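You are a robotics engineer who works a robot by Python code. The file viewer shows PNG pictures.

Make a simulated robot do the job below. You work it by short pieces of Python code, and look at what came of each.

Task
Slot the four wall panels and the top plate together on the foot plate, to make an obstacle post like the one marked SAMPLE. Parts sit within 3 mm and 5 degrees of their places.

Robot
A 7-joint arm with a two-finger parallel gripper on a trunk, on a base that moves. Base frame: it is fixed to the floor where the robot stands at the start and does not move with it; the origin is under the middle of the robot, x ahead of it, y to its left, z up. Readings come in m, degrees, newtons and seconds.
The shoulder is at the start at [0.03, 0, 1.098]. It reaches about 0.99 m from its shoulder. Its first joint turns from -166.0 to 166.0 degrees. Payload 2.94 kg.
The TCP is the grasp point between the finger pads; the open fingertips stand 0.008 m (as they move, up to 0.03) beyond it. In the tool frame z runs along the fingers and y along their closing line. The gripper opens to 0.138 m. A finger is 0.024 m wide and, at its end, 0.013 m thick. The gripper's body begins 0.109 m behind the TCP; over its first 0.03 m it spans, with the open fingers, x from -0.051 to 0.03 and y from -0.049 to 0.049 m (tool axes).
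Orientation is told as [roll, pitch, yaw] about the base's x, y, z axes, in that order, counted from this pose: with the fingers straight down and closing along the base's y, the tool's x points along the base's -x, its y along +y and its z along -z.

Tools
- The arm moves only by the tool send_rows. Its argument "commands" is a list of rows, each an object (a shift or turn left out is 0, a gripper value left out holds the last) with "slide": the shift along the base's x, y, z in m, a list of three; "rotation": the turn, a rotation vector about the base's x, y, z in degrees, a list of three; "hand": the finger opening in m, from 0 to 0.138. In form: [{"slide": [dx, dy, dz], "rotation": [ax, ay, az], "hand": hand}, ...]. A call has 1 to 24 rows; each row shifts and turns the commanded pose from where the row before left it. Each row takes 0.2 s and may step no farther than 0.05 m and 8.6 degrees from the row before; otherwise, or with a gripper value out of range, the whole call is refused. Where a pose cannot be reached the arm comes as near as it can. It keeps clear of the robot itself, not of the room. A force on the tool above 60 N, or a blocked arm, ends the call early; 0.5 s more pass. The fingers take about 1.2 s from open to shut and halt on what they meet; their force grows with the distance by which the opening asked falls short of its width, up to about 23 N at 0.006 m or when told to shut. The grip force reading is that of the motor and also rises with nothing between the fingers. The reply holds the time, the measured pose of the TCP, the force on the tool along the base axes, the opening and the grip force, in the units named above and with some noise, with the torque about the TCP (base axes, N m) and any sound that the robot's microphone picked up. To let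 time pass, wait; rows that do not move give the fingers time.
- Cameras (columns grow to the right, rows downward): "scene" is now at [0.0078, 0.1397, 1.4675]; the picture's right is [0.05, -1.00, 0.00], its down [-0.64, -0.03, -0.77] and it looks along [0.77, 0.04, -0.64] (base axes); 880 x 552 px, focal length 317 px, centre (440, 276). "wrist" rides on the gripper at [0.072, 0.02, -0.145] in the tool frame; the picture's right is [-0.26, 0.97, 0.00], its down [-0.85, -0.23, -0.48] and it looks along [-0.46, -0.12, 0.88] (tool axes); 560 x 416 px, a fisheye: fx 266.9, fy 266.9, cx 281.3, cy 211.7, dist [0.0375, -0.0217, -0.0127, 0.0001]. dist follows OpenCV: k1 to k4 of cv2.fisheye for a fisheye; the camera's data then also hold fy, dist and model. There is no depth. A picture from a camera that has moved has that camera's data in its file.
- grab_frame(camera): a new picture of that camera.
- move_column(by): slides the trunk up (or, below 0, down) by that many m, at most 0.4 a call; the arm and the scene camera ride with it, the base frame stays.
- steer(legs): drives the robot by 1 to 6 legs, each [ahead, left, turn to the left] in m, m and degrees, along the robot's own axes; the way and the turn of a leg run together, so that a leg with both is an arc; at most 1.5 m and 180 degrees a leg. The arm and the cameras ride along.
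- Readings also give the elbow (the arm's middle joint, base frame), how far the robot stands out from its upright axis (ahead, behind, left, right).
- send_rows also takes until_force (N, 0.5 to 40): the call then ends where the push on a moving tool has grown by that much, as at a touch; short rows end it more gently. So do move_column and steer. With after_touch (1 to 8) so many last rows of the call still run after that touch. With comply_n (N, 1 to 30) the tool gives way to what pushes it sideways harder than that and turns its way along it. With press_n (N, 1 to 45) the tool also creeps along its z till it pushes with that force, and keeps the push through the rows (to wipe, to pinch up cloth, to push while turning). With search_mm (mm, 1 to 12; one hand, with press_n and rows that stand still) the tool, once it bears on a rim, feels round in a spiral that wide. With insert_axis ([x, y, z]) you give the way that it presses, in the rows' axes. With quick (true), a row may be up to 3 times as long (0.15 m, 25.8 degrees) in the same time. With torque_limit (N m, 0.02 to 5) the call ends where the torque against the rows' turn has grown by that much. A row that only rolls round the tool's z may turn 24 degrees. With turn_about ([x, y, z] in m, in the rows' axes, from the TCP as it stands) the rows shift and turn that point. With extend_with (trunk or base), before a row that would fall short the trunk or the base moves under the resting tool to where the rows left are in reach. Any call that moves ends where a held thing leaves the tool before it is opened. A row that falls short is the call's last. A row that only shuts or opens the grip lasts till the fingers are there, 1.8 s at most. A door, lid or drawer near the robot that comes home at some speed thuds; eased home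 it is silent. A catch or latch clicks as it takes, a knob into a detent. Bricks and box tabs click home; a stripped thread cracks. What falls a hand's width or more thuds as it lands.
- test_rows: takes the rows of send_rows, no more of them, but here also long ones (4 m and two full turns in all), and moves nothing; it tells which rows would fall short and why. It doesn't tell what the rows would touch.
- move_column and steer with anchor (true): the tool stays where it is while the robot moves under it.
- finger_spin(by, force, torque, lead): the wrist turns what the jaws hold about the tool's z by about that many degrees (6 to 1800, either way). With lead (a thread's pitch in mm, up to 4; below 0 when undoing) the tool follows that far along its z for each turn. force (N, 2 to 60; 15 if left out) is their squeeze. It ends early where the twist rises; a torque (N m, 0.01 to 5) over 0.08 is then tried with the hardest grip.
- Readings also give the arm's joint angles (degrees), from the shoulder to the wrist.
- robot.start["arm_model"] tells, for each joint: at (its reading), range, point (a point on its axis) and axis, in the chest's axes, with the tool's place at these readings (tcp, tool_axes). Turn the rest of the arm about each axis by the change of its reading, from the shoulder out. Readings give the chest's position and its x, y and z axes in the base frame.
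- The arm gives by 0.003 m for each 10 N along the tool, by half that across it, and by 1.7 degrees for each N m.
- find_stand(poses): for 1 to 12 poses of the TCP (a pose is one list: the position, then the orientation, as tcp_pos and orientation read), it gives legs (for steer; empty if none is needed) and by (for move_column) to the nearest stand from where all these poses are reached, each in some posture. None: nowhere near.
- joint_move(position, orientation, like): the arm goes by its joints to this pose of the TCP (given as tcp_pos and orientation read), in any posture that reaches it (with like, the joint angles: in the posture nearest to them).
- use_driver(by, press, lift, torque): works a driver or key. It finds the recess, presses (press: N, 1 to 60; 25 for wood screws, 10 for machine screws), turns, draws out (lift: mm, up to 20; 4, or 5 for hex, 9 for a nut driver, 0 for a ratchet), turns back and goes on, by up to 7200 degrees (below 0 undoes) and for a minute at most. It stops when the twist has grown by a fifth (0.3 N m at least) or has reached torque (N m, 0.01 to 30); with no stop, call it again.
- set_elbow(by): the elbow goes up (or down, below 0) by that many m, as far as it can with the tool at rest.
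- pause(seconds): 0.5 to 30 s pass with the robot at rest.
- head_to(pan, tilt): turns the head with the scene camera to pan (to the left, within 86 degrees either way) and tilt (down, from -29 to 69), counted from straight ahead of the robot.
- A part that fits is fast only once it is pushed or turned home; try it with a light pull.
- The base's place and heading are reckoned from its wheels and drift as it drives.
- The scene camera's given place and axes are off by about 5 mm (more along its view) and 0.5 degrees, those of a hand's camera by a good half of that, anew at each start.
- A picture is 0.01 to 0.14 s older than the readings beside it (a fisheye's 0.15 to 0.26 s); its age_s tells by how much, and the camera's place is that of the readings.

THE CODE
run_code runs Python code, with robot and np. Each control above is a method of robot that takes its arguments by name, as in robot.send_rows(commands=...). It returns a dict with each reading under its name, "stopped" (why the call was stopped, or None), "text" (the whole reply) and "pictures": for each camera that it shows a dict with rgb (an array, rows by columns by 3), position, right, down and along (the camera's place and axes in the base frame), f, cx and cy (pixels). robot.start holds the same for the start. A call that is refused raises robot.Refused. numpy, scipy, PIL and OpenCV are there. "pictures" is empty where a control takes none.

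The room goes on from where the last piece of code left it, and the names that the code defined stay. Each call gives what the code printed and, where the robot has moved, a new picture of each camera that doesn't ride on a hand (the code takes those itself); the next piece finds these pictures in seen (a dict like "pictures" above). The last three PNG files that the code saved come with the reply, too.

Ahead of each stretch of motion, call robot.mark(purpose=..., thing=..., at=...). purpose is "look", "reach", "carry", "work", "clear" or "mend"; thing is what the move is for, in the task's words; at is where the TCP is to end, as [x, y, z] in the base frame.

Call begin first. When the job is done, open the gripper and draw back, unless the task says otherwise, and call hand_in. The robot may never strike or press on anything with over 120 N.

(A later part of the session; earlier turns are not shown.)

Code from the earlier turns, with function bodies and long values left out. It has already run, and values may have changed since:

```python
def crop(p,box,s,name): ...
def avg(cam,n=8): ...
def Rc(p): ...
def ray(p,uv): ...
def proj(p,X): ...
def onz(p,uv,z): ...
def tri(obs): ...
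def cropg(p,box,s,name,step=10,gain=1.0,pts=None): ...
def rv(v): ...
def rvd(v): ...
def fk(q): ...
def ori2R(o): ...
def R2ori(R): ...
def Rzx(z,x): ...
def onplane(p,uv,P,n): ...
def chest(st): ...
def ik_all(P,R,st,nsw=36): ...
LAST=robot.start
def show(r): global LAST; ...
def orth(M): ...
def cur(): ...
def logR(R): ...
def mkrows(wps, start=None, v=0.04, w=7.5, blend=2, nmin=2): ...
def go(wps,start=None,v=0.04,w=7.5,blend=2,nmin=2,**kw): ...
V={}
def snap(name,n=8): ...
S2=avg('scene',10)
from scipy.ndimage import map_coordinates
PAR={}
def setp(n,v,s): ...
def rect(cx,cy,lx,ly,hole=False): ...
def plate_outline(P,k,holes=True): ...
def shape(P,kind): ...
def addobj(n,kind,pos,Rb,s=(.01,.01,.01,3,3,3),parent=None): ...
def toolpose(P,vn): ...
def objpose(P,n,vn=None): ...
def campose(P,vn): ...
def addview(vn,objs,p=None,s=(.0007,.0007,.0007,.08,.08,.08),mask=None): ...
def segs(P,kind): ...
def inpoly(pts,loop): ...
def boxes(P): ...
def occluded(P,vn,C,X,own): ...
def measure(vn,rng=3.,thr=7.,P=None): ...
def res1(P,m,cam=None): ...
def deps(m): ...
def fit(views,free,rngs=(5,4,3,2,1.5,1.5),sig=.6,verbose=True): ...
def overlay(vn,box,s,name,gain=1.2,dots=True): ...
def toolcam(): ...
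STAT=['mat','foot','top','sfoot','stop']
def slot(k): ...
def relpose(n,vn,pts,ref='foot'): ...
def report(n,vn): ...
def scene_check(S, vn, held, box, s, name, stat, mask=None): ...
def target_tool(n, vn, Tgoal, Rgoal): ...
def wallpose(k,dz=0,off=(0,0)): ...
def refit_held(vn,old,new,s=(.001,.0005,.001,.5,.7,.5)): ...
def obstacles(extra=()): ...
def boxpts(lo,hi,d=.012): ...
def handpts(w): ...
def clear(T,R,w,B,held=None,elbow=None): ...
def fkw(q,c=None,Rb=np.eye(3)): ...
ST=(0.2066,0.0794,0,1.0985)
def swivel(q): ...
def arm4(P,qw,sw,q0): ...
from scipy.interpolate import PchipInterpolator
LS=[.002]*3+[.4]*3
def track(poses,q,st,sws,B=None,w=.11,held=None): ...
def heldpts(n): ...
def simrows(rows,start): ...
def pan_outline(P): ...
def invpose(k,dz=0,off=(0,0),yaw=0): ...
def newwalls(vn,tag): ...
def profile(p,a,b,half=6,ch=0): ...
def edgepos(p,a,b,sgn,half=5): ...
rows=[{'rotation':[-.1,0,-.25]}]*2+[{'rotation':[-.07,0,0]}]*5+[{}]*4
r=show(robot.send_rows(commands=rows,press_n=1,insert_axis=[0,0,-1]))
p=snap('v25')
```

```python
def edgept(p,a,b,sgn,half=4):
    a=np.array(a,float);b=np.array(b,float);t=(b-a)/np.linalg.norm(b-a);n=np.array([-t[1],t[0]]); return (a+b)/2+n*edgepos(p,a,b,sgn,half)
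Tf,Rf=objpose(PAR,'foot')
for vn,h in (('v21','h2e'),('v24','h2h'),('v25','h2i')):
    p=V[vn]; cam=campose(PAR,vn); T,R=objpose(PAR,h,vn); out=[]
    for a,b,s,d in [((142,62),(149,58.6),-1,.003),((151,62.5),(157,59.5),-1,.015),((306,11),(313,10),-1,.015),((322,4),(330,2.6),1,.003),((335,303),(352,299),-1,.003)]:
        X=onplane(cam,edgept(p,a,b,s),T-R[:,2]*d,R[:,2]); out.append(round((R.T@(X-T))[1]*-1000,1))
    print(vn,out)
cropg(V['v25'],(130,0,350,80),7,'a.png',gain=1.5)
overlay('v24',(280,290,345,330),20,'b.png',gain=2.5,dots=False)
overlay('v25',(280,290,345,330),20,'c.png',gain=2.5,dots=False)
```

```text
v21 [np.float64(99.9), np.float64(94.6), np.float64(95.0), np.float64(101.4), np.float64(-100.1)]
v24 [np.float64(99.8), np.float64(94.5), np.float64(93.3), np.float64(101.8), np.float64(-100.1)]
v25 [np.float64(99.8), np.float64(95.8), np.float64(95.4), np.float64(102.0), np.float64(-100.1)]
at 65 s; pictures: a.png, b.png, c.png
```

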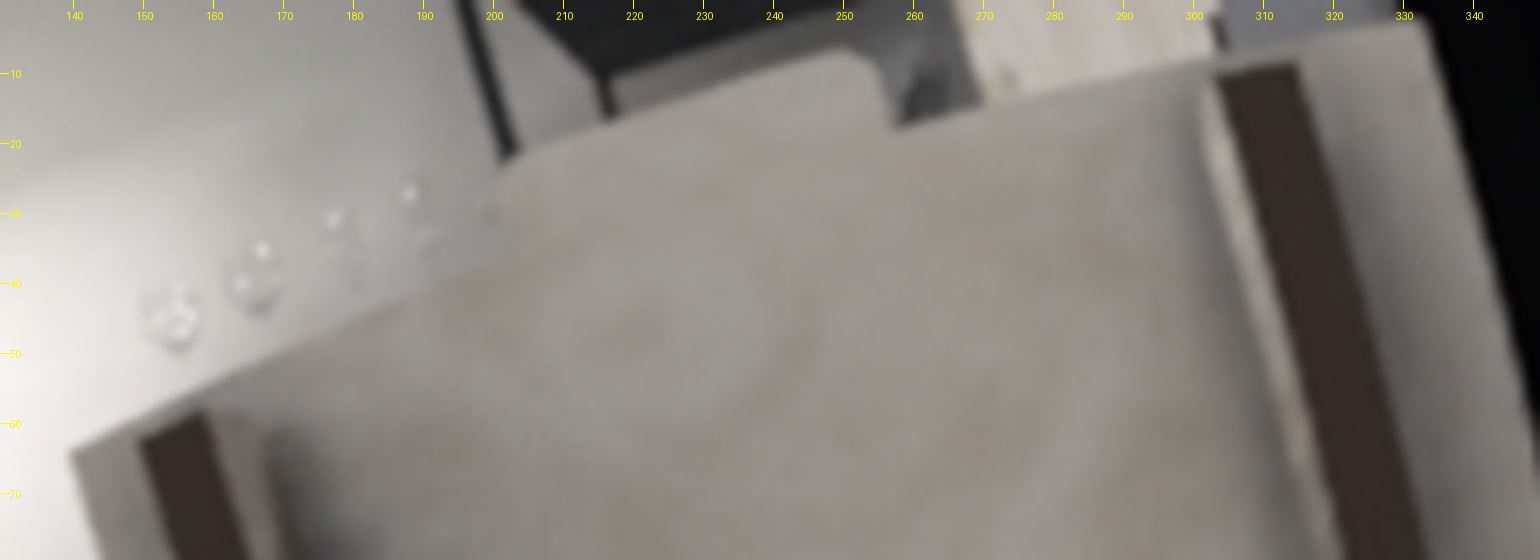

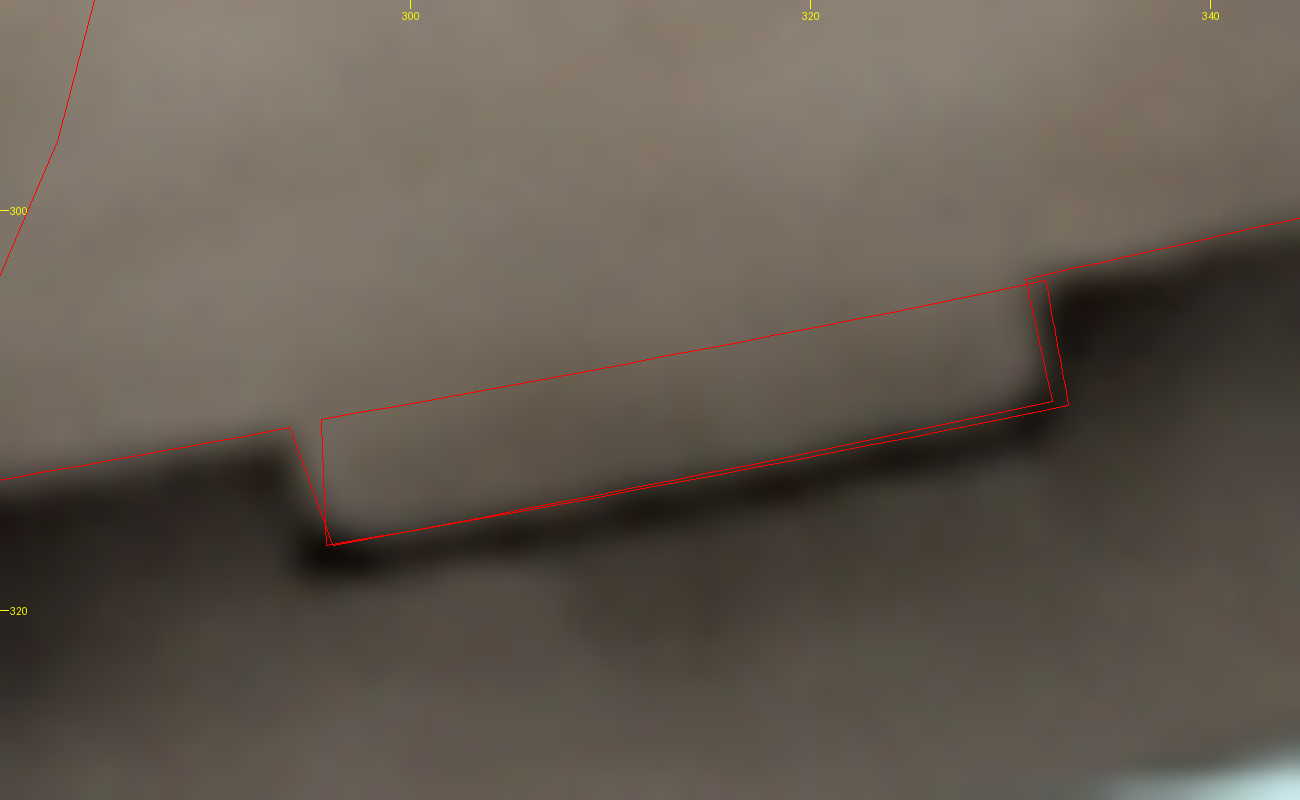

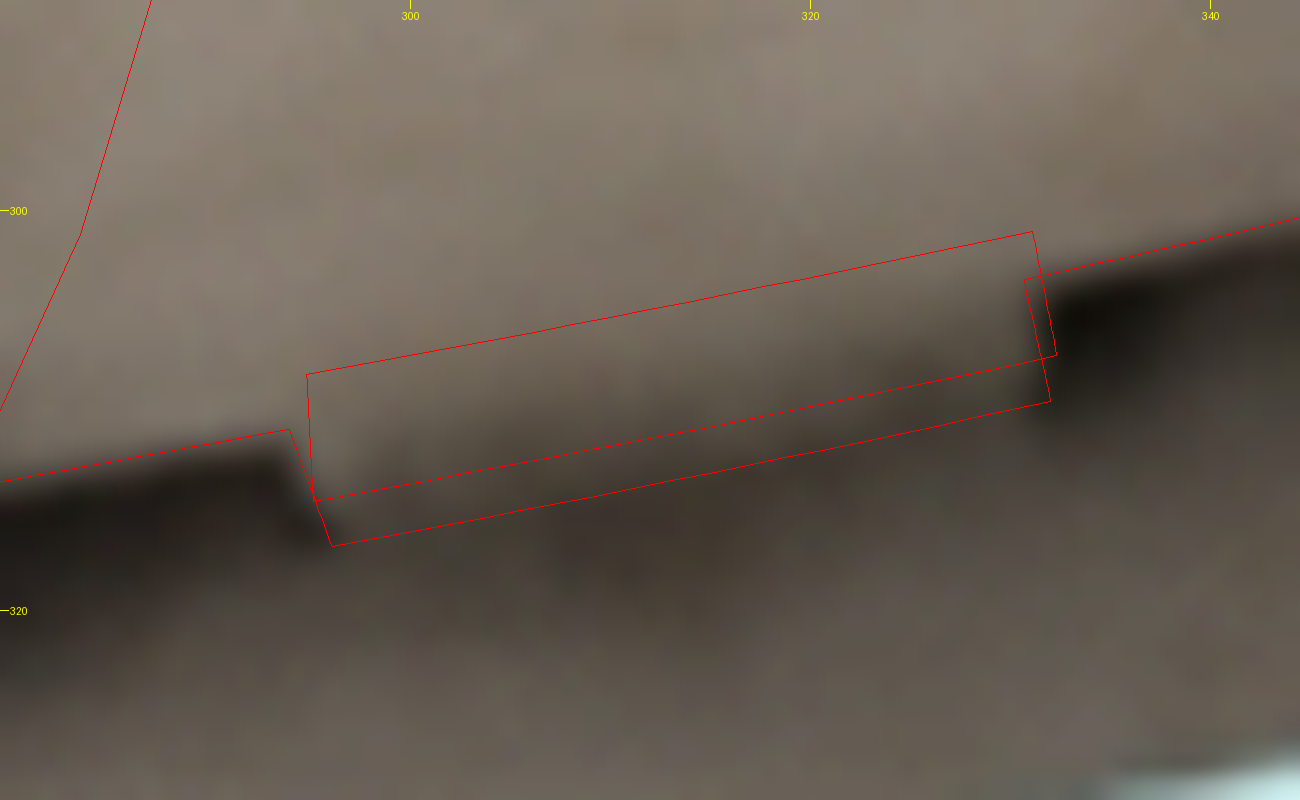

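```python
rows=[{'slide':[-.0004,0,0],'rotation':[0,.05,0]}]*3+[{}]*4
r=show(robot.send_rows(commands=rows,press_n=4,insert_axis=[0,0,-1])); print(r.get('mean force'))
def look_inv(vn,prev,hold,hnew,objs=['mat','foot','top','sfoot','wn','wf']):
    p=snap(vn); addview(vn,objs+[hold],s=LS); PAR['d_'+vn][:]=PAR['d_'+prev]
    fit([vn],['d_'+vn],rngs=(4,3,2),verbose=False); refit_held(vn,hold,hnew,(.001,.001,.001,.5,1,.5)); report(hnew,vn)
    cropg(p,(240,270,400,345),9,'a.png',gain=2.2,step=10)
    cropg(p,(100,0,460,360),3,'b.png',gain=1.5,step=20)
look_inv('v26','v25','h2g','h2j')
```

```text
t 66.5 stop None | tcp [0.7781, 0.2068, 0.833] [177.2, 89.3, 84.6] F [0.1, -3.3, 3.4] M [0.02, -0.03, 0.0] w 0.1098 19.8 
   q [42.1, 90.7, 43.1, 73.3, -143.2, -71.4, -138.3] base [0.2079, 0.0823, 0.3] chest [0.2055, 0.0784, 1.0969]
[0.16, -1.86, 0.96]
v26 tool by cam [0.7781 0.2061 0.8319] [-172.31   89.24   95.01]
h2j [0.1037 0.1732 0.1508] [-0.0547 -0.2367 -0.0848]
solid end [ -0.6494 -40.154  199.1687] slot end [ -0.2481 -41.4229  -0.2367] yaw/roll deg [57.29  0.45  0.11]
at 67 s; pictures: scene, a.png, b.png
```

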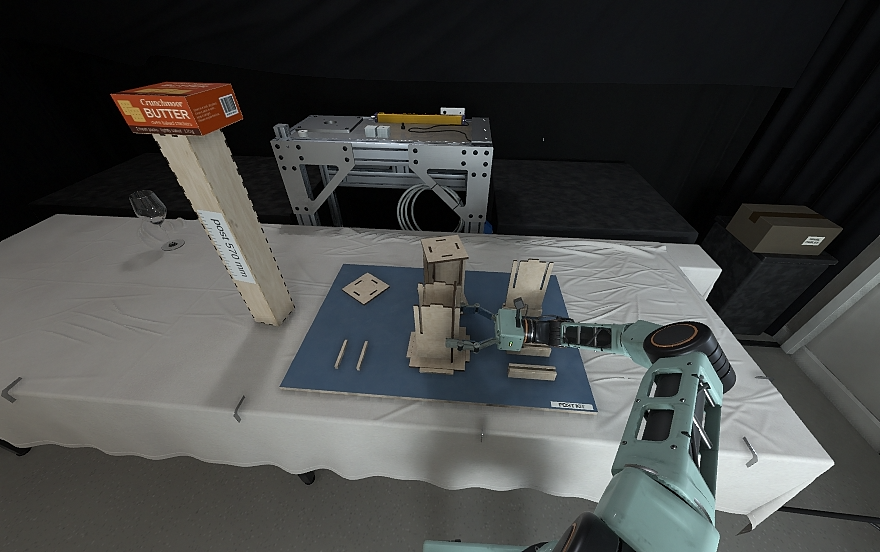

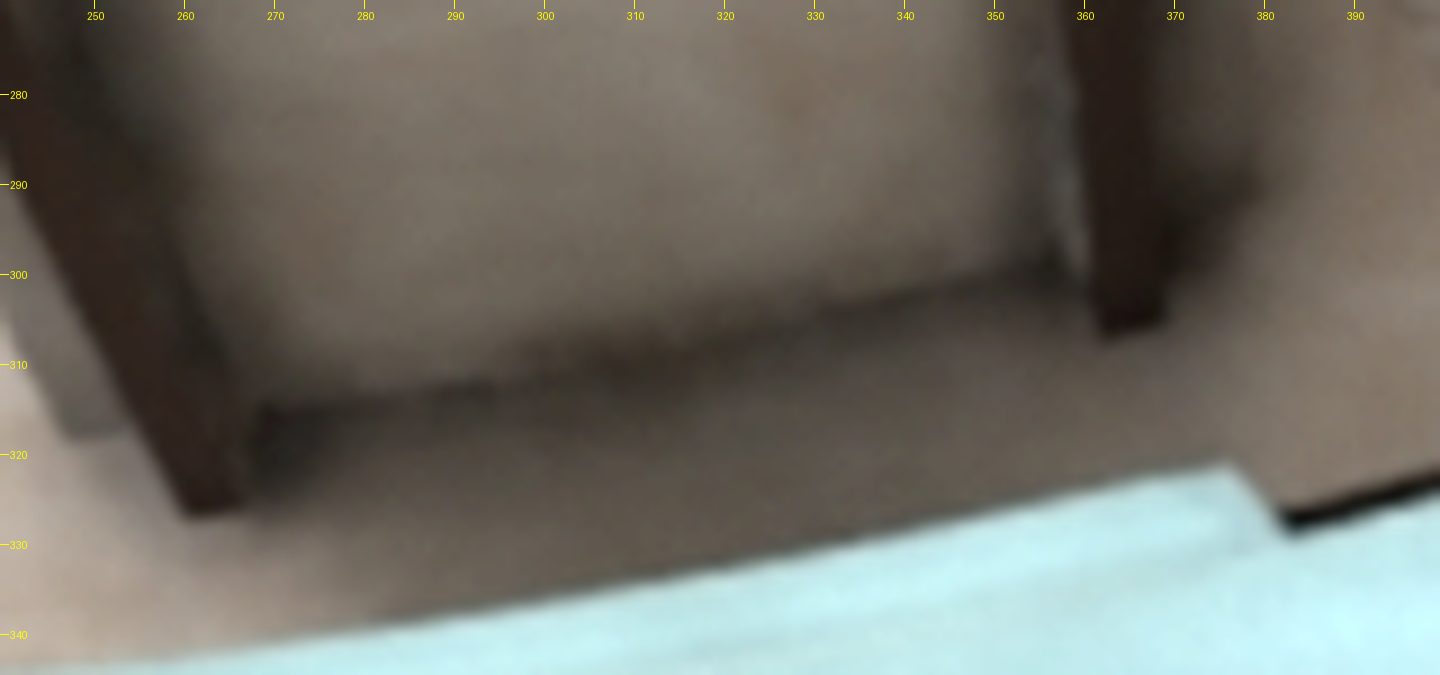

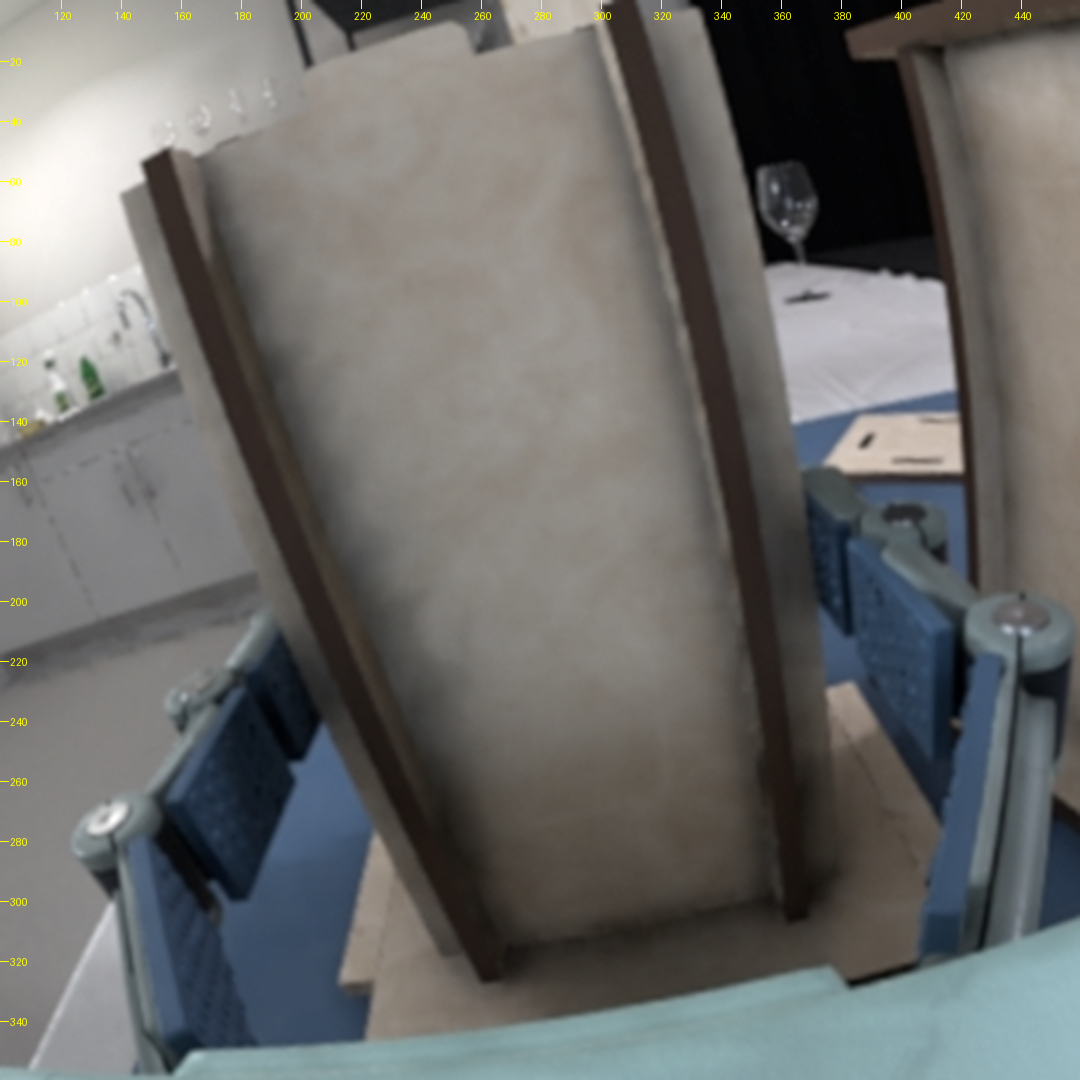

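```python
T,R=invpose('right'); addobj('wr','pan',T,R,(.001,.001,.001,.5,.5,.7))
print('rack top',tri([(campose(PAR,'v2'),(275.7,146)),(campose(PAR,'s1'),(556.5,373.3))]),tri([(campose(PAR,'v11'),(387.5,65)),(campose(PAR,'v17'),(35,134))]),tri([(campose(PAR,'v11'),(387.5,65)),(campose(PAR,'v16'),(88.5,92))]))
T,R=objpose(PAR,'p4'); print(T)
RH=Rzx(R[:,2]*[1,1,0],[0,0,-1]); GH=T+[0,0,.030]-RH[:,2]*.005; PRE=GH-RH[:,2]*.04+[0,0,.006]
Tc,Rcur=cur()
B=obstacles(['wn','wf','wr','p4'])
path=PchipInterpolator([0,.3,.6,.85,1],np.array([Tc+[0,-.045,.005],[.785,.095,.868],[.81,.035,.89],[.85,.003,.887],PRE]))
wps=[(Tc+[0,-.045,.005],Rcur,None)]
Rend=rvd([0,0,-90])@Rcur@rvd([0,0,180]); dR=logR(RH@Rend.T)
for s in np.linspace(0,1,17)[1:]: wps.append((path(s),rvd(dR*s)@rvd([0,0,-90*s])@Rcur@rvd([0,0,180*s]),None))
track([a[:2] for a in wps],np.array(LAST['joint angles']),ST,[50]*17,B,w=.13)
print(clear(GH,RH,.13,obstacles()))
rows=mkrows(wps,v=.025,w=8.5); print(len(rows))
print(robot.test_rows(commands=mkrows(wps+[(GH,RH,None)],v=.05,w=12))['text'])
```

```text
rack top (array([ 0.6874, -0.0579,  0.7615]), [array([ 0. , -0.1]), array([-0., -0.])]) (array([ 0.6877, -0.0577,  0.7612]), [array([-0.4,  0.4]), array([-1.8,  1.8])]) (array([ 0.6866, -0.058 ,  0.7597]), [array([-0.1,  0.1]), array([-0.3,  0.2])])
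[ 0.926  -0.006   0.8396]
[  45.   91.   44.   70. -147.  -76. -135.] m 17 elb [ 0.51 -0.16  1.07] tcp [0.778 0.162 0.838] ('rack2', np.float64(0.019))
[  50.   89.   44.   77. -144.  -70. -127.] m 20 elb [ 0.49 -0.18  1.08] tcp [0.779 0.147 0.845] ('rack2', np.float64(0.022))
[  54.   87.   44.   82. -140.  -66. -119.] m 24 elb [ 0.47 -0.2   1.09] tcp [0.78  0.133 0.852] ('rack2', np.float64(0.028))
[  57.   86.   44.   88. -136.  -61. -111.] m 28 elb [ 0.45 -0.21  1.1 ] tcp [0.781 0.119 0.858] ('rack3', np.float64(0.032))
[  60.   84.   44.   93. -131.  -57. -105.] m 33 elb [ 0.44 -0.22  1.11] tcp [0.783 0.106 0.864] ('rack2', np.float64(0.028))
[  63.   83.   44.   97. -125.  -54.  -99.] m 35 elb [ 0.42 -0.23  1.12] tcp [0.785 0.092 0.869] ('rack2', np.float64(0.022))
[  66.   81.   44.  101. -118.  -51.  -93.] m 37 elb [ 0.41 -0.24  1.13] tcp [0.789 0.079 0.875] ('rack2', np.float64(0.022))
[  67.   80.   44.  105. -111.  -49.  -88.] m 38 elb [ 0.4  -0.24  1.13] tcp [0.794 0.066 0.881] ('rack2', np.float64(0.026))
[  69.   79.   44.  108. -102.  -48.  -84.] m 39 elb [ 0.39 -0.25  1.14] tcp [0.799 0.053 0.886] ('rack2', np.float64(0.033))
[ 69.  79.  44. 111. -93. -47. -81.] m 36 elb [ 0.38 -0.25  1.15] tcp [0.806 0.041 0.889] ('rack2', np.float64(0.035))
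[ 69.  78.  44. 114. -83. -48. -78.] m 33 elb [ 0.39 -0.25  1.15] tcp [0.813 0.031 0.89 ] ('rack2', np.float64(0.038))
[ 68.  78.  43. 115. -73. -51. -74.] m 32 elb [ 0.39 -0.24  1.15] tcp [0.822 0.022 0.89 ] ('rack2', np.float64(0.043))
[ 66.  78.  43. 117. -64. -54. -69.] m 30 elb [ 0.4  -0.24  1.15] tcp [0.832 0.013 0.889] ('rack1', np.float64(0.027))
[ 64.  78.  43. 117. -55. -58. -64.] m 30 elb [ 0.41 -0.23  1.15] tcp [0.843 0.006 0.888] ('rack1', np.float64(0.018))
[ 61.  78.  43. 118. -46. -63. -57.] m 29 elb [ 0.43 -0.22  1.15] tcp [0.855 0.001 0.886] ('rack1', np.float64(0.015))
[ 56.  79.  42. 117. -38. -69. -49.] m 30 elb [ 0.45 -0.21  1.14] tcp [ 0.867 -0.002  0.882] ('rack1', np.float64(0.014))
[ 52.  80.  42. 115. -30. -74. -40.] m 32 elb [ 0.48 -0.19  1.14] tcp [ 0.881 -0.005  0.876] ('rack1', np.float64(0.015))
('rack2', np.float64(0.009))
27
every row is in reach
at 67 s; pictures: scene
```

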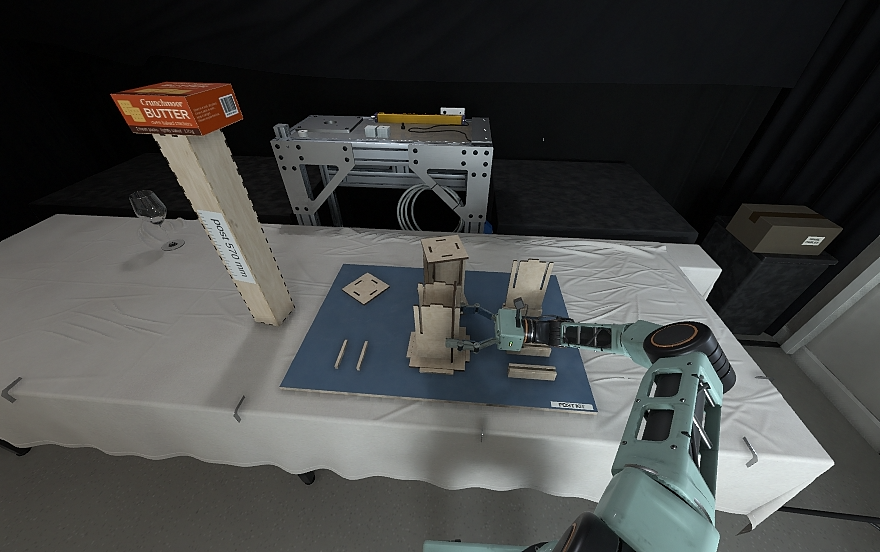

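```python
addview('s2',STAT,S2,s=[.0005]*3+[.03]*3); c2=campose(PAR,'s2'); Tt,Rt=toolpose(PAR,'v2')
for y in (.005,.02,.035): print(Rt.T@(onplane(c2,(687,279),Tt+Rt@[0,y,0],Rt[:,1])-Tt))
robot.mark(purpose='clear',thing='wall panel',at=wps[0][0].tolist())
r=show(robot.send_rows(commands=[{'slide':[0,-.001,.0005]},{'hand':0.128}]))
robot.mark(purpose='reach',thing='wall panel',at=GH.tolist())
rows=mkrows([(a[0],a[1],.132 if i>3 else None) for i,a in enumerate(wps)],v=.025,w=8.5)
r=show(robot.send_rows(commands=rows[:len(rows)-24])); assert not r['stopped']
p=snap('v27')
r=show(robot.send_rows(commands=rows[len(rows)-24:])); print(r['elbow'],swivel(r['joint angles']))
OB3=STAT+['p4','wn','wf','wr']
p=snap('v28'); addview('v28',OB3,s=LS)
fit(['v28'],['d_v28'],rngs=(7,5,3,2))
Tt,Rt=toolpose(PAR,'v28'); T,R=objpose(PAR,'p4'); print(Rt.T@(T-Tt),logR(RH@Rt.T))
overlay('v28',(0,0,560,416),3,'a.png',dots=False)
cropg(V['v27'],(0,0,560,416),2,'b.png',step=20,gain=1.3)
```

```text
[ 0.0975  0.005  -0.1498]
[ 0.0946  0.02   -0.1589]
[ 0.0917  0.035  -0.168 ]
t 67.2 stop None | tcp [0.7784, 0.2066, 0.8321] [-124.9, 89.5, 142.6] F [0.1, 0.2, 0.2] M [-0.02, -0.02, -0.02] w 0.1279 0.0 
   q [42.0, 90.3, 42.9, 73.6, -143.2, -71.1, -137.9] base [0.208, 0.0824, 0.3] chest [0.2059, 0.0787, 1.0968]
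t 68.3 stop None | tcp [0.7773, 0.1537, 0.8397] [-103.6, 85.3, 161.4] F [-0.4, -0.6, 0.6] M [-0.03, -0.01, 0.02] w 0.1279 0.0 
   q [46.0, 88.8, 40.5, 73.0, -141.9, -75.2, -134.2] base [0.208, 0.0823, 0.3] chest [0.2059, 0.0788, 1.0968]
v27 tool by cam [0.7766 0.1545 0.8405] [-103.86   85.32  161.  ]
t 73.9 stop None | tcp [0.8792, -0.0051, 0.8743] [-66.5, -89.9, 64.7] F [0.6, -0.3, 1.1] M [0.0, 0.0, 0.03] w 0.1318 0.1 
   q [68.1, 99.5, 59.6, 115.0, -37.4, -58.9, -63.7] base [0.2079, 0.0823, 0.3] chest [0.2058, 0.0787, 1.097]
[0.3953, -0.2375, 1.0208] 80.73329718418977
v28 tool by cam [ 0.8799 -0.0042  0.8752] [-19.9  -89.87  18.24]
d_v28 [-0.0016  0.0011 -0.0028  0.0232 -0.1226  0.0373] +- [0.0002 0.0001 0.0003 0.0442 0.0956 0.099 ]
v28 [('mat', 40, 0.11), ('foot', 1, 1.52), ('stop', 1, 1.65), ('p4', 158, 0.14), ('wn', 2, 1.06)]
[ 0.0324 -0.001   0.0481] [ 0.0428  0.0383 -0.2455]
at 74 s; pictures: scene, a.png, b.png
```

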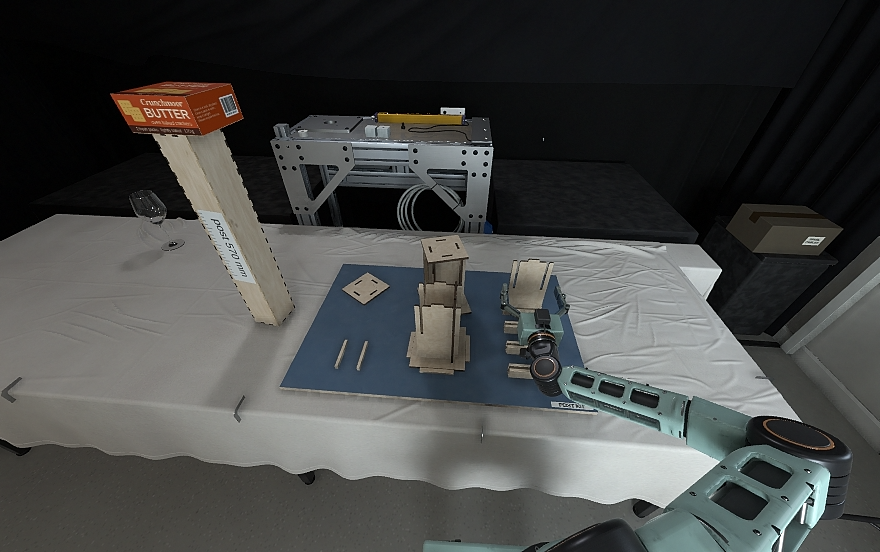

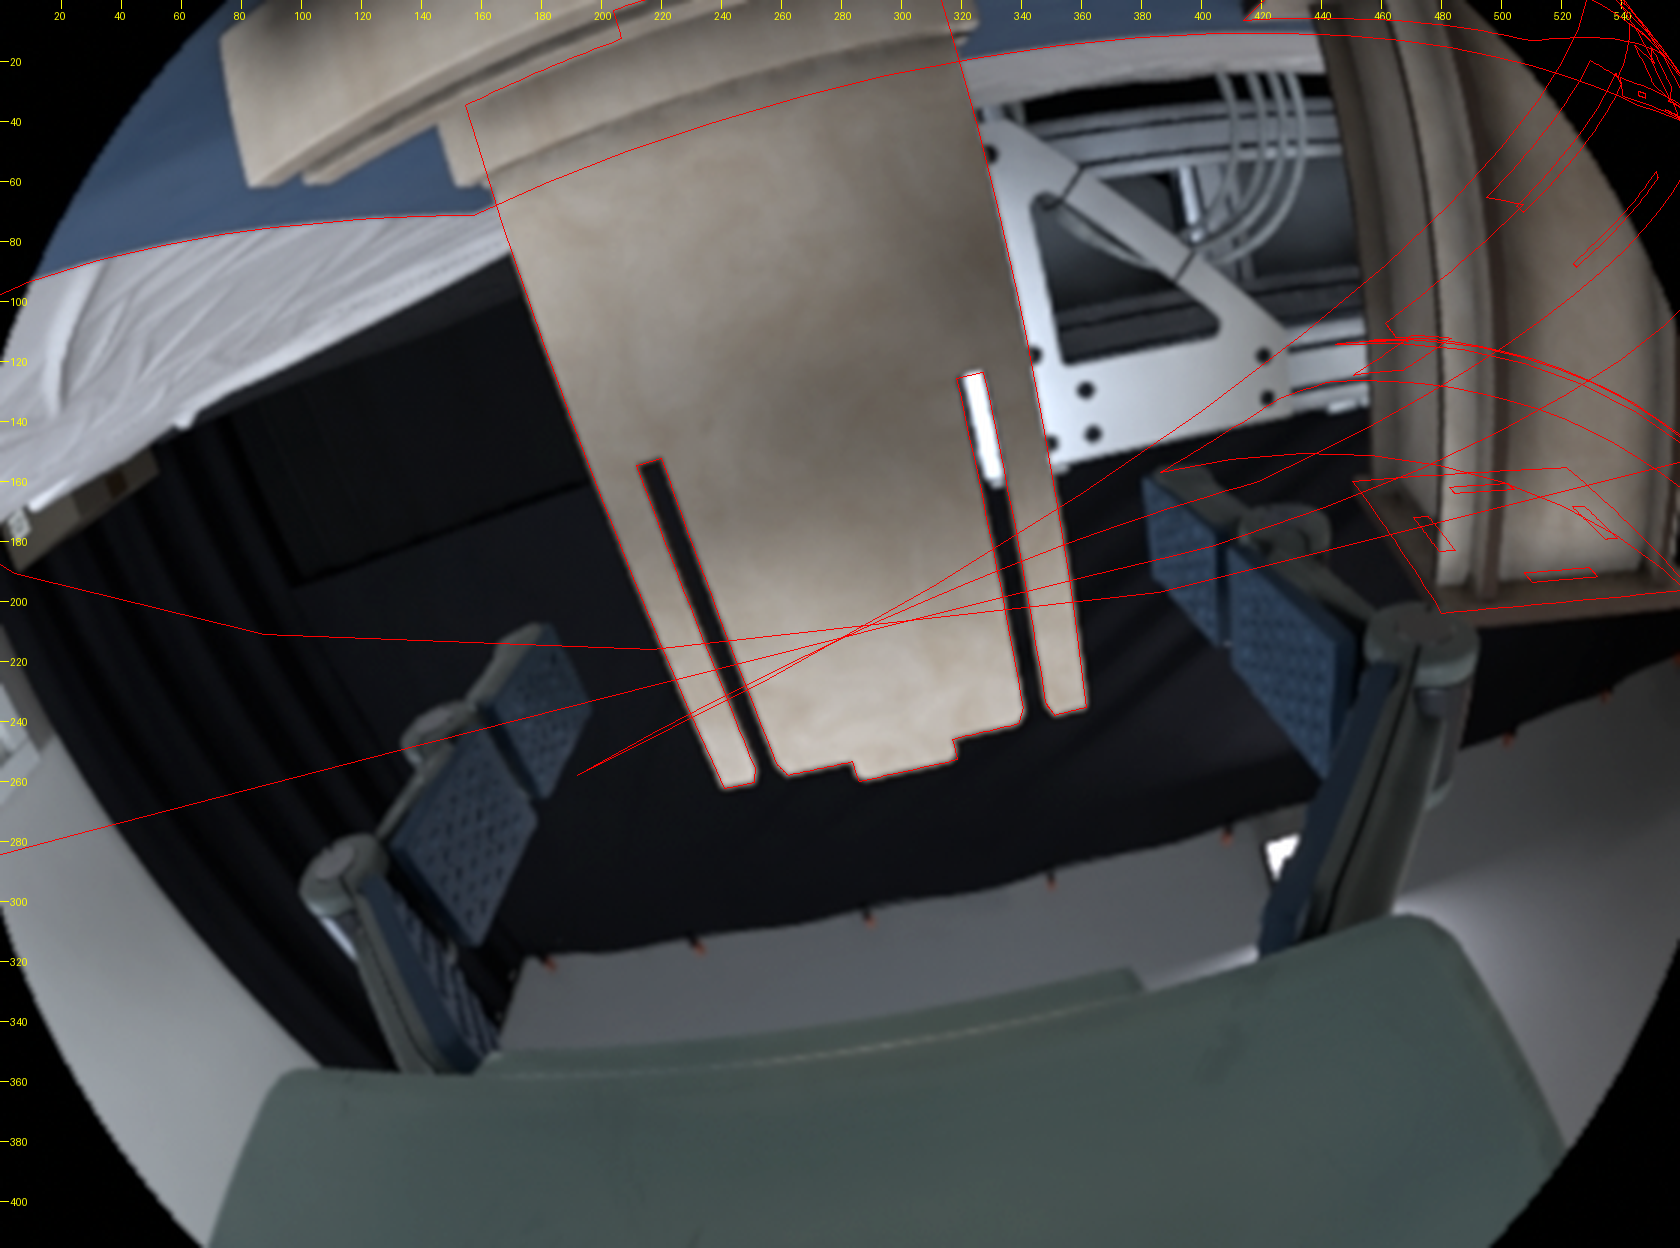

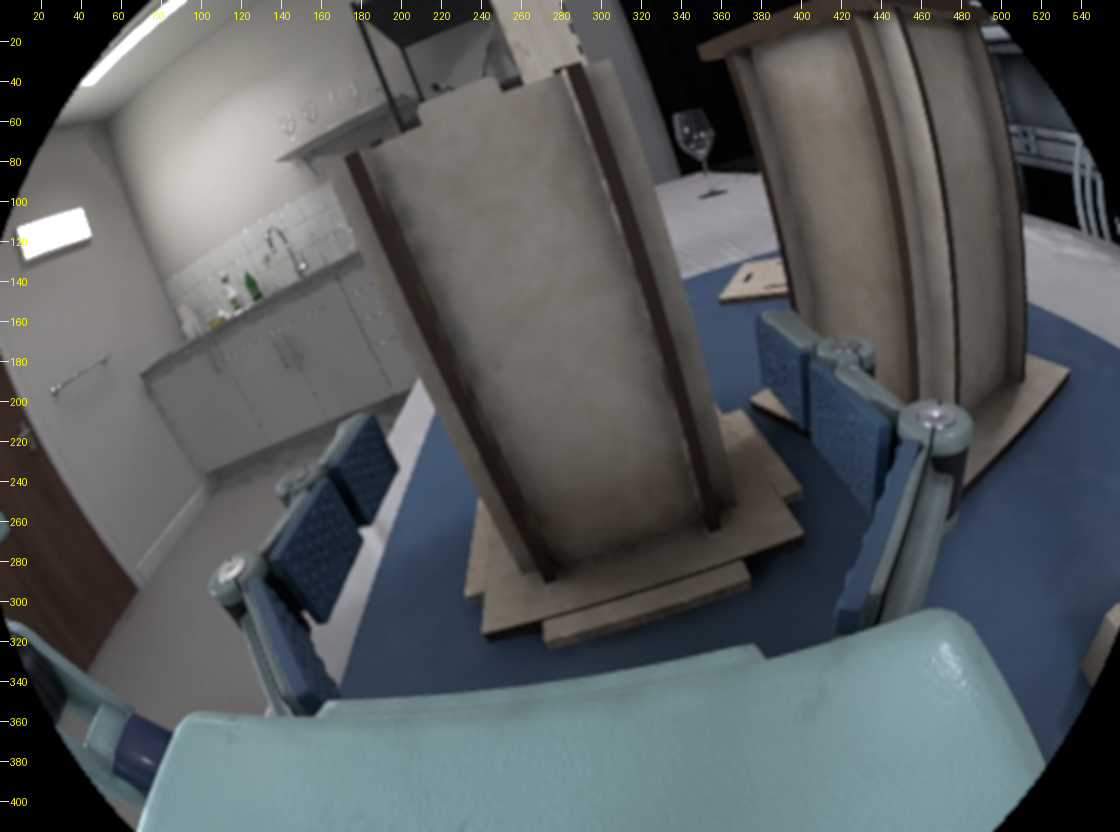

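```python
r=go([(GH,RH,.126)],start=toolpose(PAR,'v28'),v=.018)
r=show(robot.send_rows(commands=[{'hand':0.10}])); print(r['elbow'])
p=snap('v29'); addview('v29',['mat','sfoot','stop','h4'],s=LS); PAR['d_v29'][:]=PAR['d_v28']
Tt,Rt=toolpose(PAR,'v29'); T,R=objpose(PAR,'p4')
addobj('h4','pan',Rt.T@(T-Tt),Rt.T@R,(.003,.003,.003,1.5,1.5,1.5),parent='tool')
fit(['v29'],['h4'],rngs=(5,3,2,1.5))
Tc,Rcur=toolpose(PAR,'v29')
Th,Rh=target_tool('h4','v29',*invpose('left',.222)); print(Th)
DRV=np.array([.052,.385,0]); TB=Th-DRV+[0,.03,.03]
B=obstacles(['wn','wf','wr']); HP=heldpts('h4')
path=PchipInterpolator([0,.3,.6,1],np.array([Tc+[0,0,.05],[.90,-.02,1.0],[.835,-.04,1.05],TB]))
ss=np.linspace(0,1,9); FL={}
for sg in (1,-1):
    Rend=rvd([0,0,-90])@Rcur@rvd([0,0,sg*180]); dR=logR(Rh@Rend.T)
    f=lambda s:(path(s),rvd(dR*s)@rvd([0,0,-90*s])@Rcur@rvd([0,0,sg*180*s]))
    print('roll',sg); track([f(s) for s in ss],np.array(LAST['joint angles']),ST,70-90*ss,B,held=HP)
    FL[sg]=[(Tc+[0,0,.05],Rcur,None)]+[f(s)+(None,) for s in np.linspace(0,1,17)[1:]]
    print(robot.test_rows(commands=mkrows(FL[sg],start=(Tc,Rcur),v=.05,w=11))['text'])
```

```text
t 75.0 stop None | tcp [0.9233, -0.0074, 0.8731] [-65.5, -89.9, 63.6] F [0.3, -0.3, 0.5] M [-0.01, 0.01, -0.01] w 0.1261 0.1 
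   q [63.2, 99.5, 61.7, 107.1, -36.0, -55.7, -61.2] base [0.2079, 0.0823, 0.3] chest [0.2059, 0.0788, 1.097]
t 75.8 stop None | tcp [0.9231, -0.0073, 0.8733] [-50.5, -89.9, 48.1] F [0.3, -0.1, -0.2] M [-0.01, 0.07, -0.02] w 0.1093 20.1 
   q [63.0, 99.5, 61.7, 107.2, -35.4, -56.4, -61.7] base [0.2079, 0.0823, 0.3] chest [0.2058, 0.0787, 1.097]
[0.4247, -0.222, 1.0232]
v29 tool by cam [ 0.9214 -0.008   0.8723] [-37.64 -89.98  35.28]
h4 [ 0.0308  0.0005  0.0053  0.1636 -0.1704  0.112 ] +- [0.0002 0.0001 0.0002 0.2643 0.1353 0.0697]
v29 [('mat', 30, 0.17), ('stop', 4, 1.53), ('h4', 156, 0.11)]
[0.7814 0.2943 1.0294]
roll 1
[ 60.  88.  60. 112. -28. -60. -57.] m 30 elb [ 0.44 -0.22  1.09] tcp [ 0.921 -0.007  0.92 ] ('rack4', np.float64(0.017))
[ 51.  78.  57. 115. -11. -77. -32.] m 32 elb [ 0.48 -0.18  1.16] tcp [ 0.916 -0.011  0.957] ('rack4', np.float64(0.044))
[ 42.  68.  53. 116.   7. -89.  -4.] m 26 elb [ 0.51 -0.13  1.22] tcp [ 0.905 -0.017  0.989] ('wf', np.float64(0.054))
[ 28.  56.  43. 114.  29. -93.  29.] m 22 elb [ 0.52 -0.05  1.28] tcp [ 0.889 -0.025  1.016] ('wf', np.float64(0.053))
[ 17.  48.  34. 113.  48. -94.  56.] m 21 elb [0.52 0.02 1.32] tcp [ 0.86  -0.033  1.04 ] ('wr', np.float64(0.057))
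[  4.  44.  22. 110.  66. -93.  81.] m 22 elb [0.51 0.07 1.33] tcp [ 0.829 -0.041  1.051] ('wr', np.float64(0.056))
[-10.  44.   7. 106.  82. -91. 103.] m 24 elb [0.51 0.13 1.34] tcp [ 0.798 -0.048  1.056] ('wr', np.float64(0.055))
[-26.  46. -14. 101. 101. -86. 123.] m 29 elb [0.49 0.2  1.33] tcp [ 0.765 -0.055  1.058] ('wr', np.float64(0.056))
[-34.  50. -26.  98. 116. -85. 140.] m 30 elb [0.49 0.23 1.31] tcp [ 0.729 -0.061  1.059] ('wn', np.float64(0.056))
every row is in reach
roll -1
[ 60.  88.  60. 112. -28. -60. -57.] m 30 elb [ 0.44 -0.22  1.09] tcp [ 0.921 -0.007  0.92 ] ('rack4', np.float64(0.017))
[ 51.  78.  57. 115. -11. -77. -77.] m 32 elb [ 0.48 -0.18  1.16] tcp [ 0.916 -0.011  0.957] ('rack4', np.float64(0.044))
[ 42.  68.  53. 116.   7. -89. -94.] m 26 elb [ 0.51 -0.13  1.22] tcp [ 0.905 -0.017  0.989] ('wn', np.float64(0.076))
[  28.   56.   43.  114.   29.  -93. -106.] m 22 elb [ 0.52 -0.05  1.28] tcp [ 0.889 -0.025  1.016] ('wn', np.float64(0.057))
[  17.   48.   34.  113.   48.  -94. -124.] m 21 elb [0.52 0.02 1.32] tcp [ 0.86  -0.033  1.04 ] ('wr', np.float64(0.057))
[   4.   44.   22.  110.   66.  -93. -144.] m 22 elb [0.51 0.07 1.33] tcp [ 0.829 -0.041  1.051] ('wr', np.float64(0.055))
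[ -10.   44.    7.  106.   82.  -91. -167.] m 5 elb [0.51 0.13 1.34] tcp [ 0.798 -0.048  1.056] ('wr', np.float64(0.055))
[-26.  46. -14. 101. 101. -86. 168.] m 4 elb [0.49 0.2  1.33] tcp [ 0.765 -0.055  1.058] ('wr', np.float64(0.056))
[-34.  50. -26.  98. 116. -85. 140.] m 30 elb [0.49 0.23 1.31] tcp [ 0.729 -0.061  1.059] ('wn', np.float64(0.056))
would fall short: row 17, 18, 19, 20, 21 (row 17: joint 7 at its end (1 is at the shoulder); short by 0.01 m and 8.0 degrees; another posture of the arm reaches the last pose; with extend_with the robot looks for a place from which the rows are in reach)
at 76 s; pictures: scene
```

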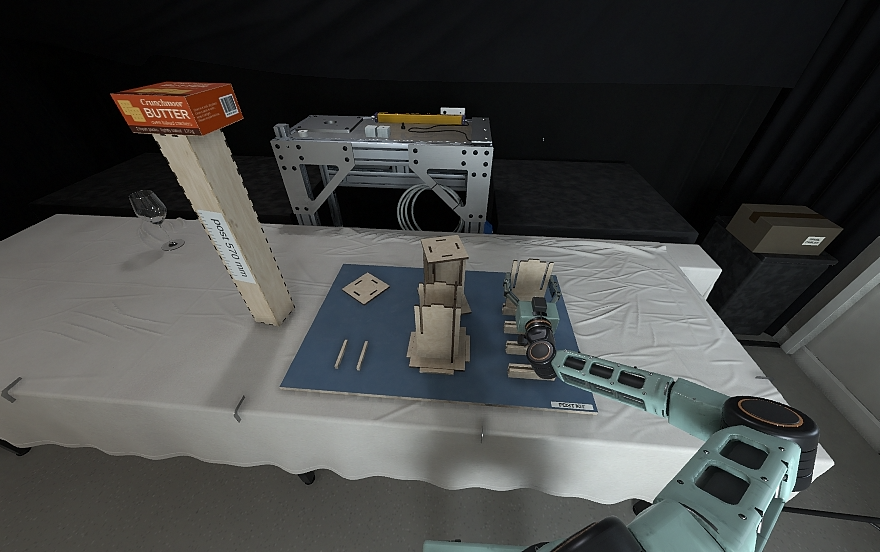

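```python
robot.mark(purpose='carry',thing='wall panel',at=(Th-[0,0,.222]).tolist())
rows=mkrows(FL[1],start=(Tc,Rcur),v=.022,w=8.4); print(len(rows)); k=max(len(rows)-24,3)
r=show(robot.send_rows(commands=rows[:k])); assert not r['stopped'] and r['gripper_width']>.107
r=show(robot.send_rows(commands=rows[k:])); print(r['elbow'],swivel(r['joint angles']),r['stands out'])
T,R=cur()
print([clear(T+DRV*s,R,.11,B,HP,np.array(r['elbow'])+DRV*s) for s in np.linspace(0,1,6)])
print(clear(T+DRV,R,.11,[b for b in B if b[0] in('tallpost','butter')],HP,np.array(r['elbow'])+DRV))
print(robot.test_rows(commands=[{'slide':[0,-.03,-.03]},{'slide':[0,0,-.1]},{'slide':[0,0,-.06]},{'slide':[0,0,-.065]},{'slide':[0,.045,0]}])['text'])
p=snap('v30'); cropg(p,(0,0,560,416),2,'a.png',step=20)
c1=campose(PAR,'s1')
for uv in [(5,395),(236,412),(482,433)]: print('edge',onz(c1,uv,.72))
for uv in [(0,447),(150,457),(300,470),(400,477)]: print('hem',onplane(c1,uv,[.545,.3,0],np.array([1,-.034,0])))
for uv in [(254,321),(278,326),(296,308)]: print('post',onz(c1,uv,.72))
```

```text
28
t 77.2 stop None | tcp [0.9223, -0.0067, 0.9368] [90.7, -81.7, -96.8] F [-1.2, 0.3, -0.1] M [-0.03, -0.01, -0.04] w 0.1093 19.5 
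   q [63.5, 96.8, 68.9, 113.0, -24.7, -60.6, -62.6] base [0.2079, 0.0823, 0.3] chest [0.2059, 0.0787, 1.0966]
t 85.2 stop None | tcp [0.7321, -0.0639, 1.0612] [-174.7, 89.4, -86.8] F [0.2, 0.1, -0.6] M [0.01, 0.02, 0.02] w 0.1093 19.7 
   q [-12.3, 46.6, 2.6, 96.9, 101.8, -101.5, 144.9] base [0.2079, 0.0823, 0.3] chest [0.2059, 0.0787, 1.0966]
[0.5126, 0.1423, 1.3196] 1.8904012499622154 [0.605, 0.283, 0.283, 0.283]
[('wn', np.float64(0.056)), ('wn', np.float64(0.056)), ('wn', np.float64(0.059)), ('wn', np.float64(0.047)), ('wn', np.float64(0.037)), ('wf', np.float64(0.037))]
('tallpost', np.float64(0.091))
every row is in reach
v30 tool by cam [ 0.7329 -0.0612  1.0614] [-171.2    89.53  -83.32]
edge [0.5793 1.3425 0.72  ]
edge [0.5657 0.7342 0.72  ]
edge [0.5456 0.1364 0.72  ]
hem [0.5944 1.7529 0.3138]
hem [0.5748 1.1763 0.3588]
hem [0.5576 0.671  0.3722]
hem [0.5468 0.3537 0.3951]
post [0.8561 0.8367 0.72  ]
post [0.8399 0.7523 0.72  ]
post [0.9189 0.7272 0.72  ]
at 85 s; pictures: scene, a.png
```

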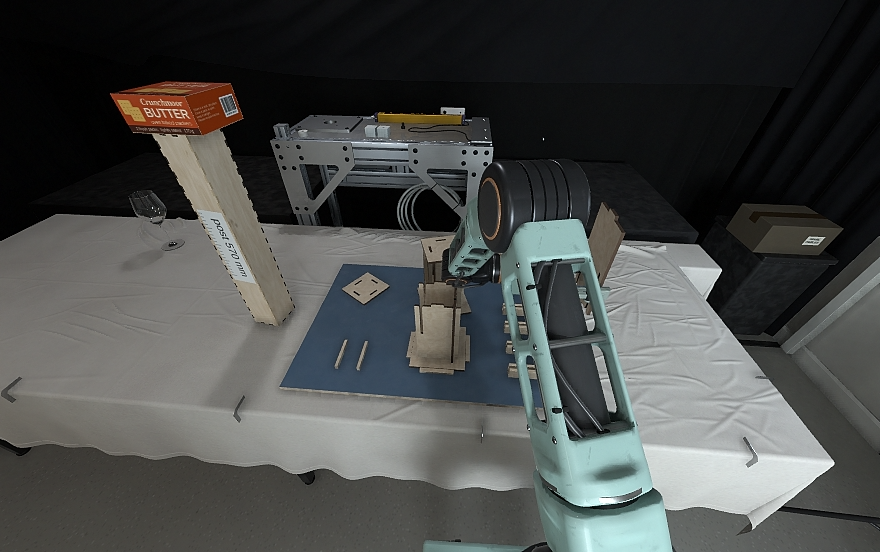

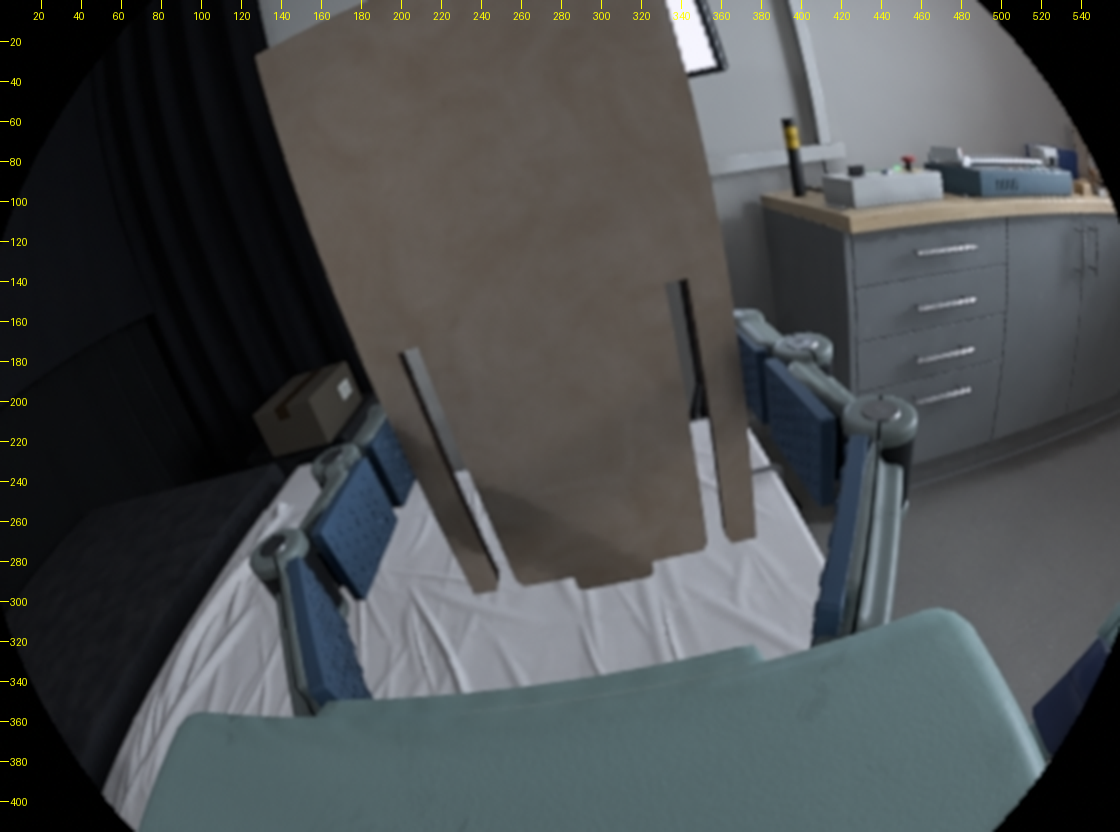

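```python
r=show(robot.steer(legs=[[0.050,0.380,0]])); print(r['text'])
p=snap('v31'); OB4=STAT+['wn','wf','wr']; addview('v31',OB4+['h4'],s=[.01,.01,.003,.5,.5,1.5])
S31=avg('scene',10)
fit(['v31'],['d_v31'],rngs=(10,8,6,4,3,2)); refit_held('v31','h4','h4b',(.002,.001,.002,1,2,1)); report('h4b','v31')
overlay('v31',(0,0,560,416),3,'a.png',dots=False)
```

```text
t 93.0 stop stopped in leg 1: the robot was blocked (the scanner: something stands in the base's way); the commanded pose is now the measured one | tcp [0.7817, 0.2998, 1.0614] [168.6, 89.5, -103.6] F [-0.5, 0.6, -1.2] M [-0.01, -0.01, 0.01] w 0.1093 19.5 
   q [-12.3, 46.6, 2.7, 96.9, 101.8, -101.5, 144.7] base [0.2557, 0.4438, 0.0] chest [0.2571, 0.4445, 1.0968]
time: 93.0
tcp_pos: [0.7817, 0.2998, 1.0614]
orientation: [168.6, 89.5, -103.6]
force: [-0.5, 0.6, -1.2]
moment: [-0.01, -0.01, 0.01]
gripper_width: 0.1093
grasp_force: 19.5
joint angles: [-12.3, 46.6, 2.7, 96.9, 101.8, -101.5, 144.7]
elbow: [0.5671, 0.5028, 1.3198]
trunk travel left (down, up): [-0.318, 0.136]
robot x, y, heading: [0.2557, 0.4438, 0.0]
stands out: [0.605, 0.283, 0.283, 0.283]
chest position: [0.2571, 0.4445, 1.0968]
chest axes: [[1.0, -0.0026, -0.0001], [0.0026, 1.0, 0.0], [0.0001, 0.0, 1.0]]
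head pan, tilt: [3.1, 39.7]
stops so far: 1
stopped in leg 1: the robot was blocked (the scanner: something stands in the base's way); the commanded pose is now the measured one
v31 tool by cam [0.7805 0.3    1.0615] [ 164.64   89.57 -107.67]
d_v31 [-0.0021 -0.0052 -0.0017  0.1099 -0.1556  0.0148] +- [0.0004 0.001  0.0004 0.1078 0.142  0.2159]
v31 [('mat', 8, 0.04), ('stop', 7, 0.55), ('wn', 10, 0.07), ('wf', 19, 0.05), ('wr', 8, 0.3), ('h4', 103, 0.39)]
h4b [ 0.4089  0.2942 -0.2941] [0.3187 0.1715 0.0158]
solid end [ -3.3774  41.4353 453.009 ] slot end [ -2.7129  40.1738 253.6043] yaw/roll deg [-57.3    0.11  -0.19]
at 93 s; pictures: scene, a.png
```

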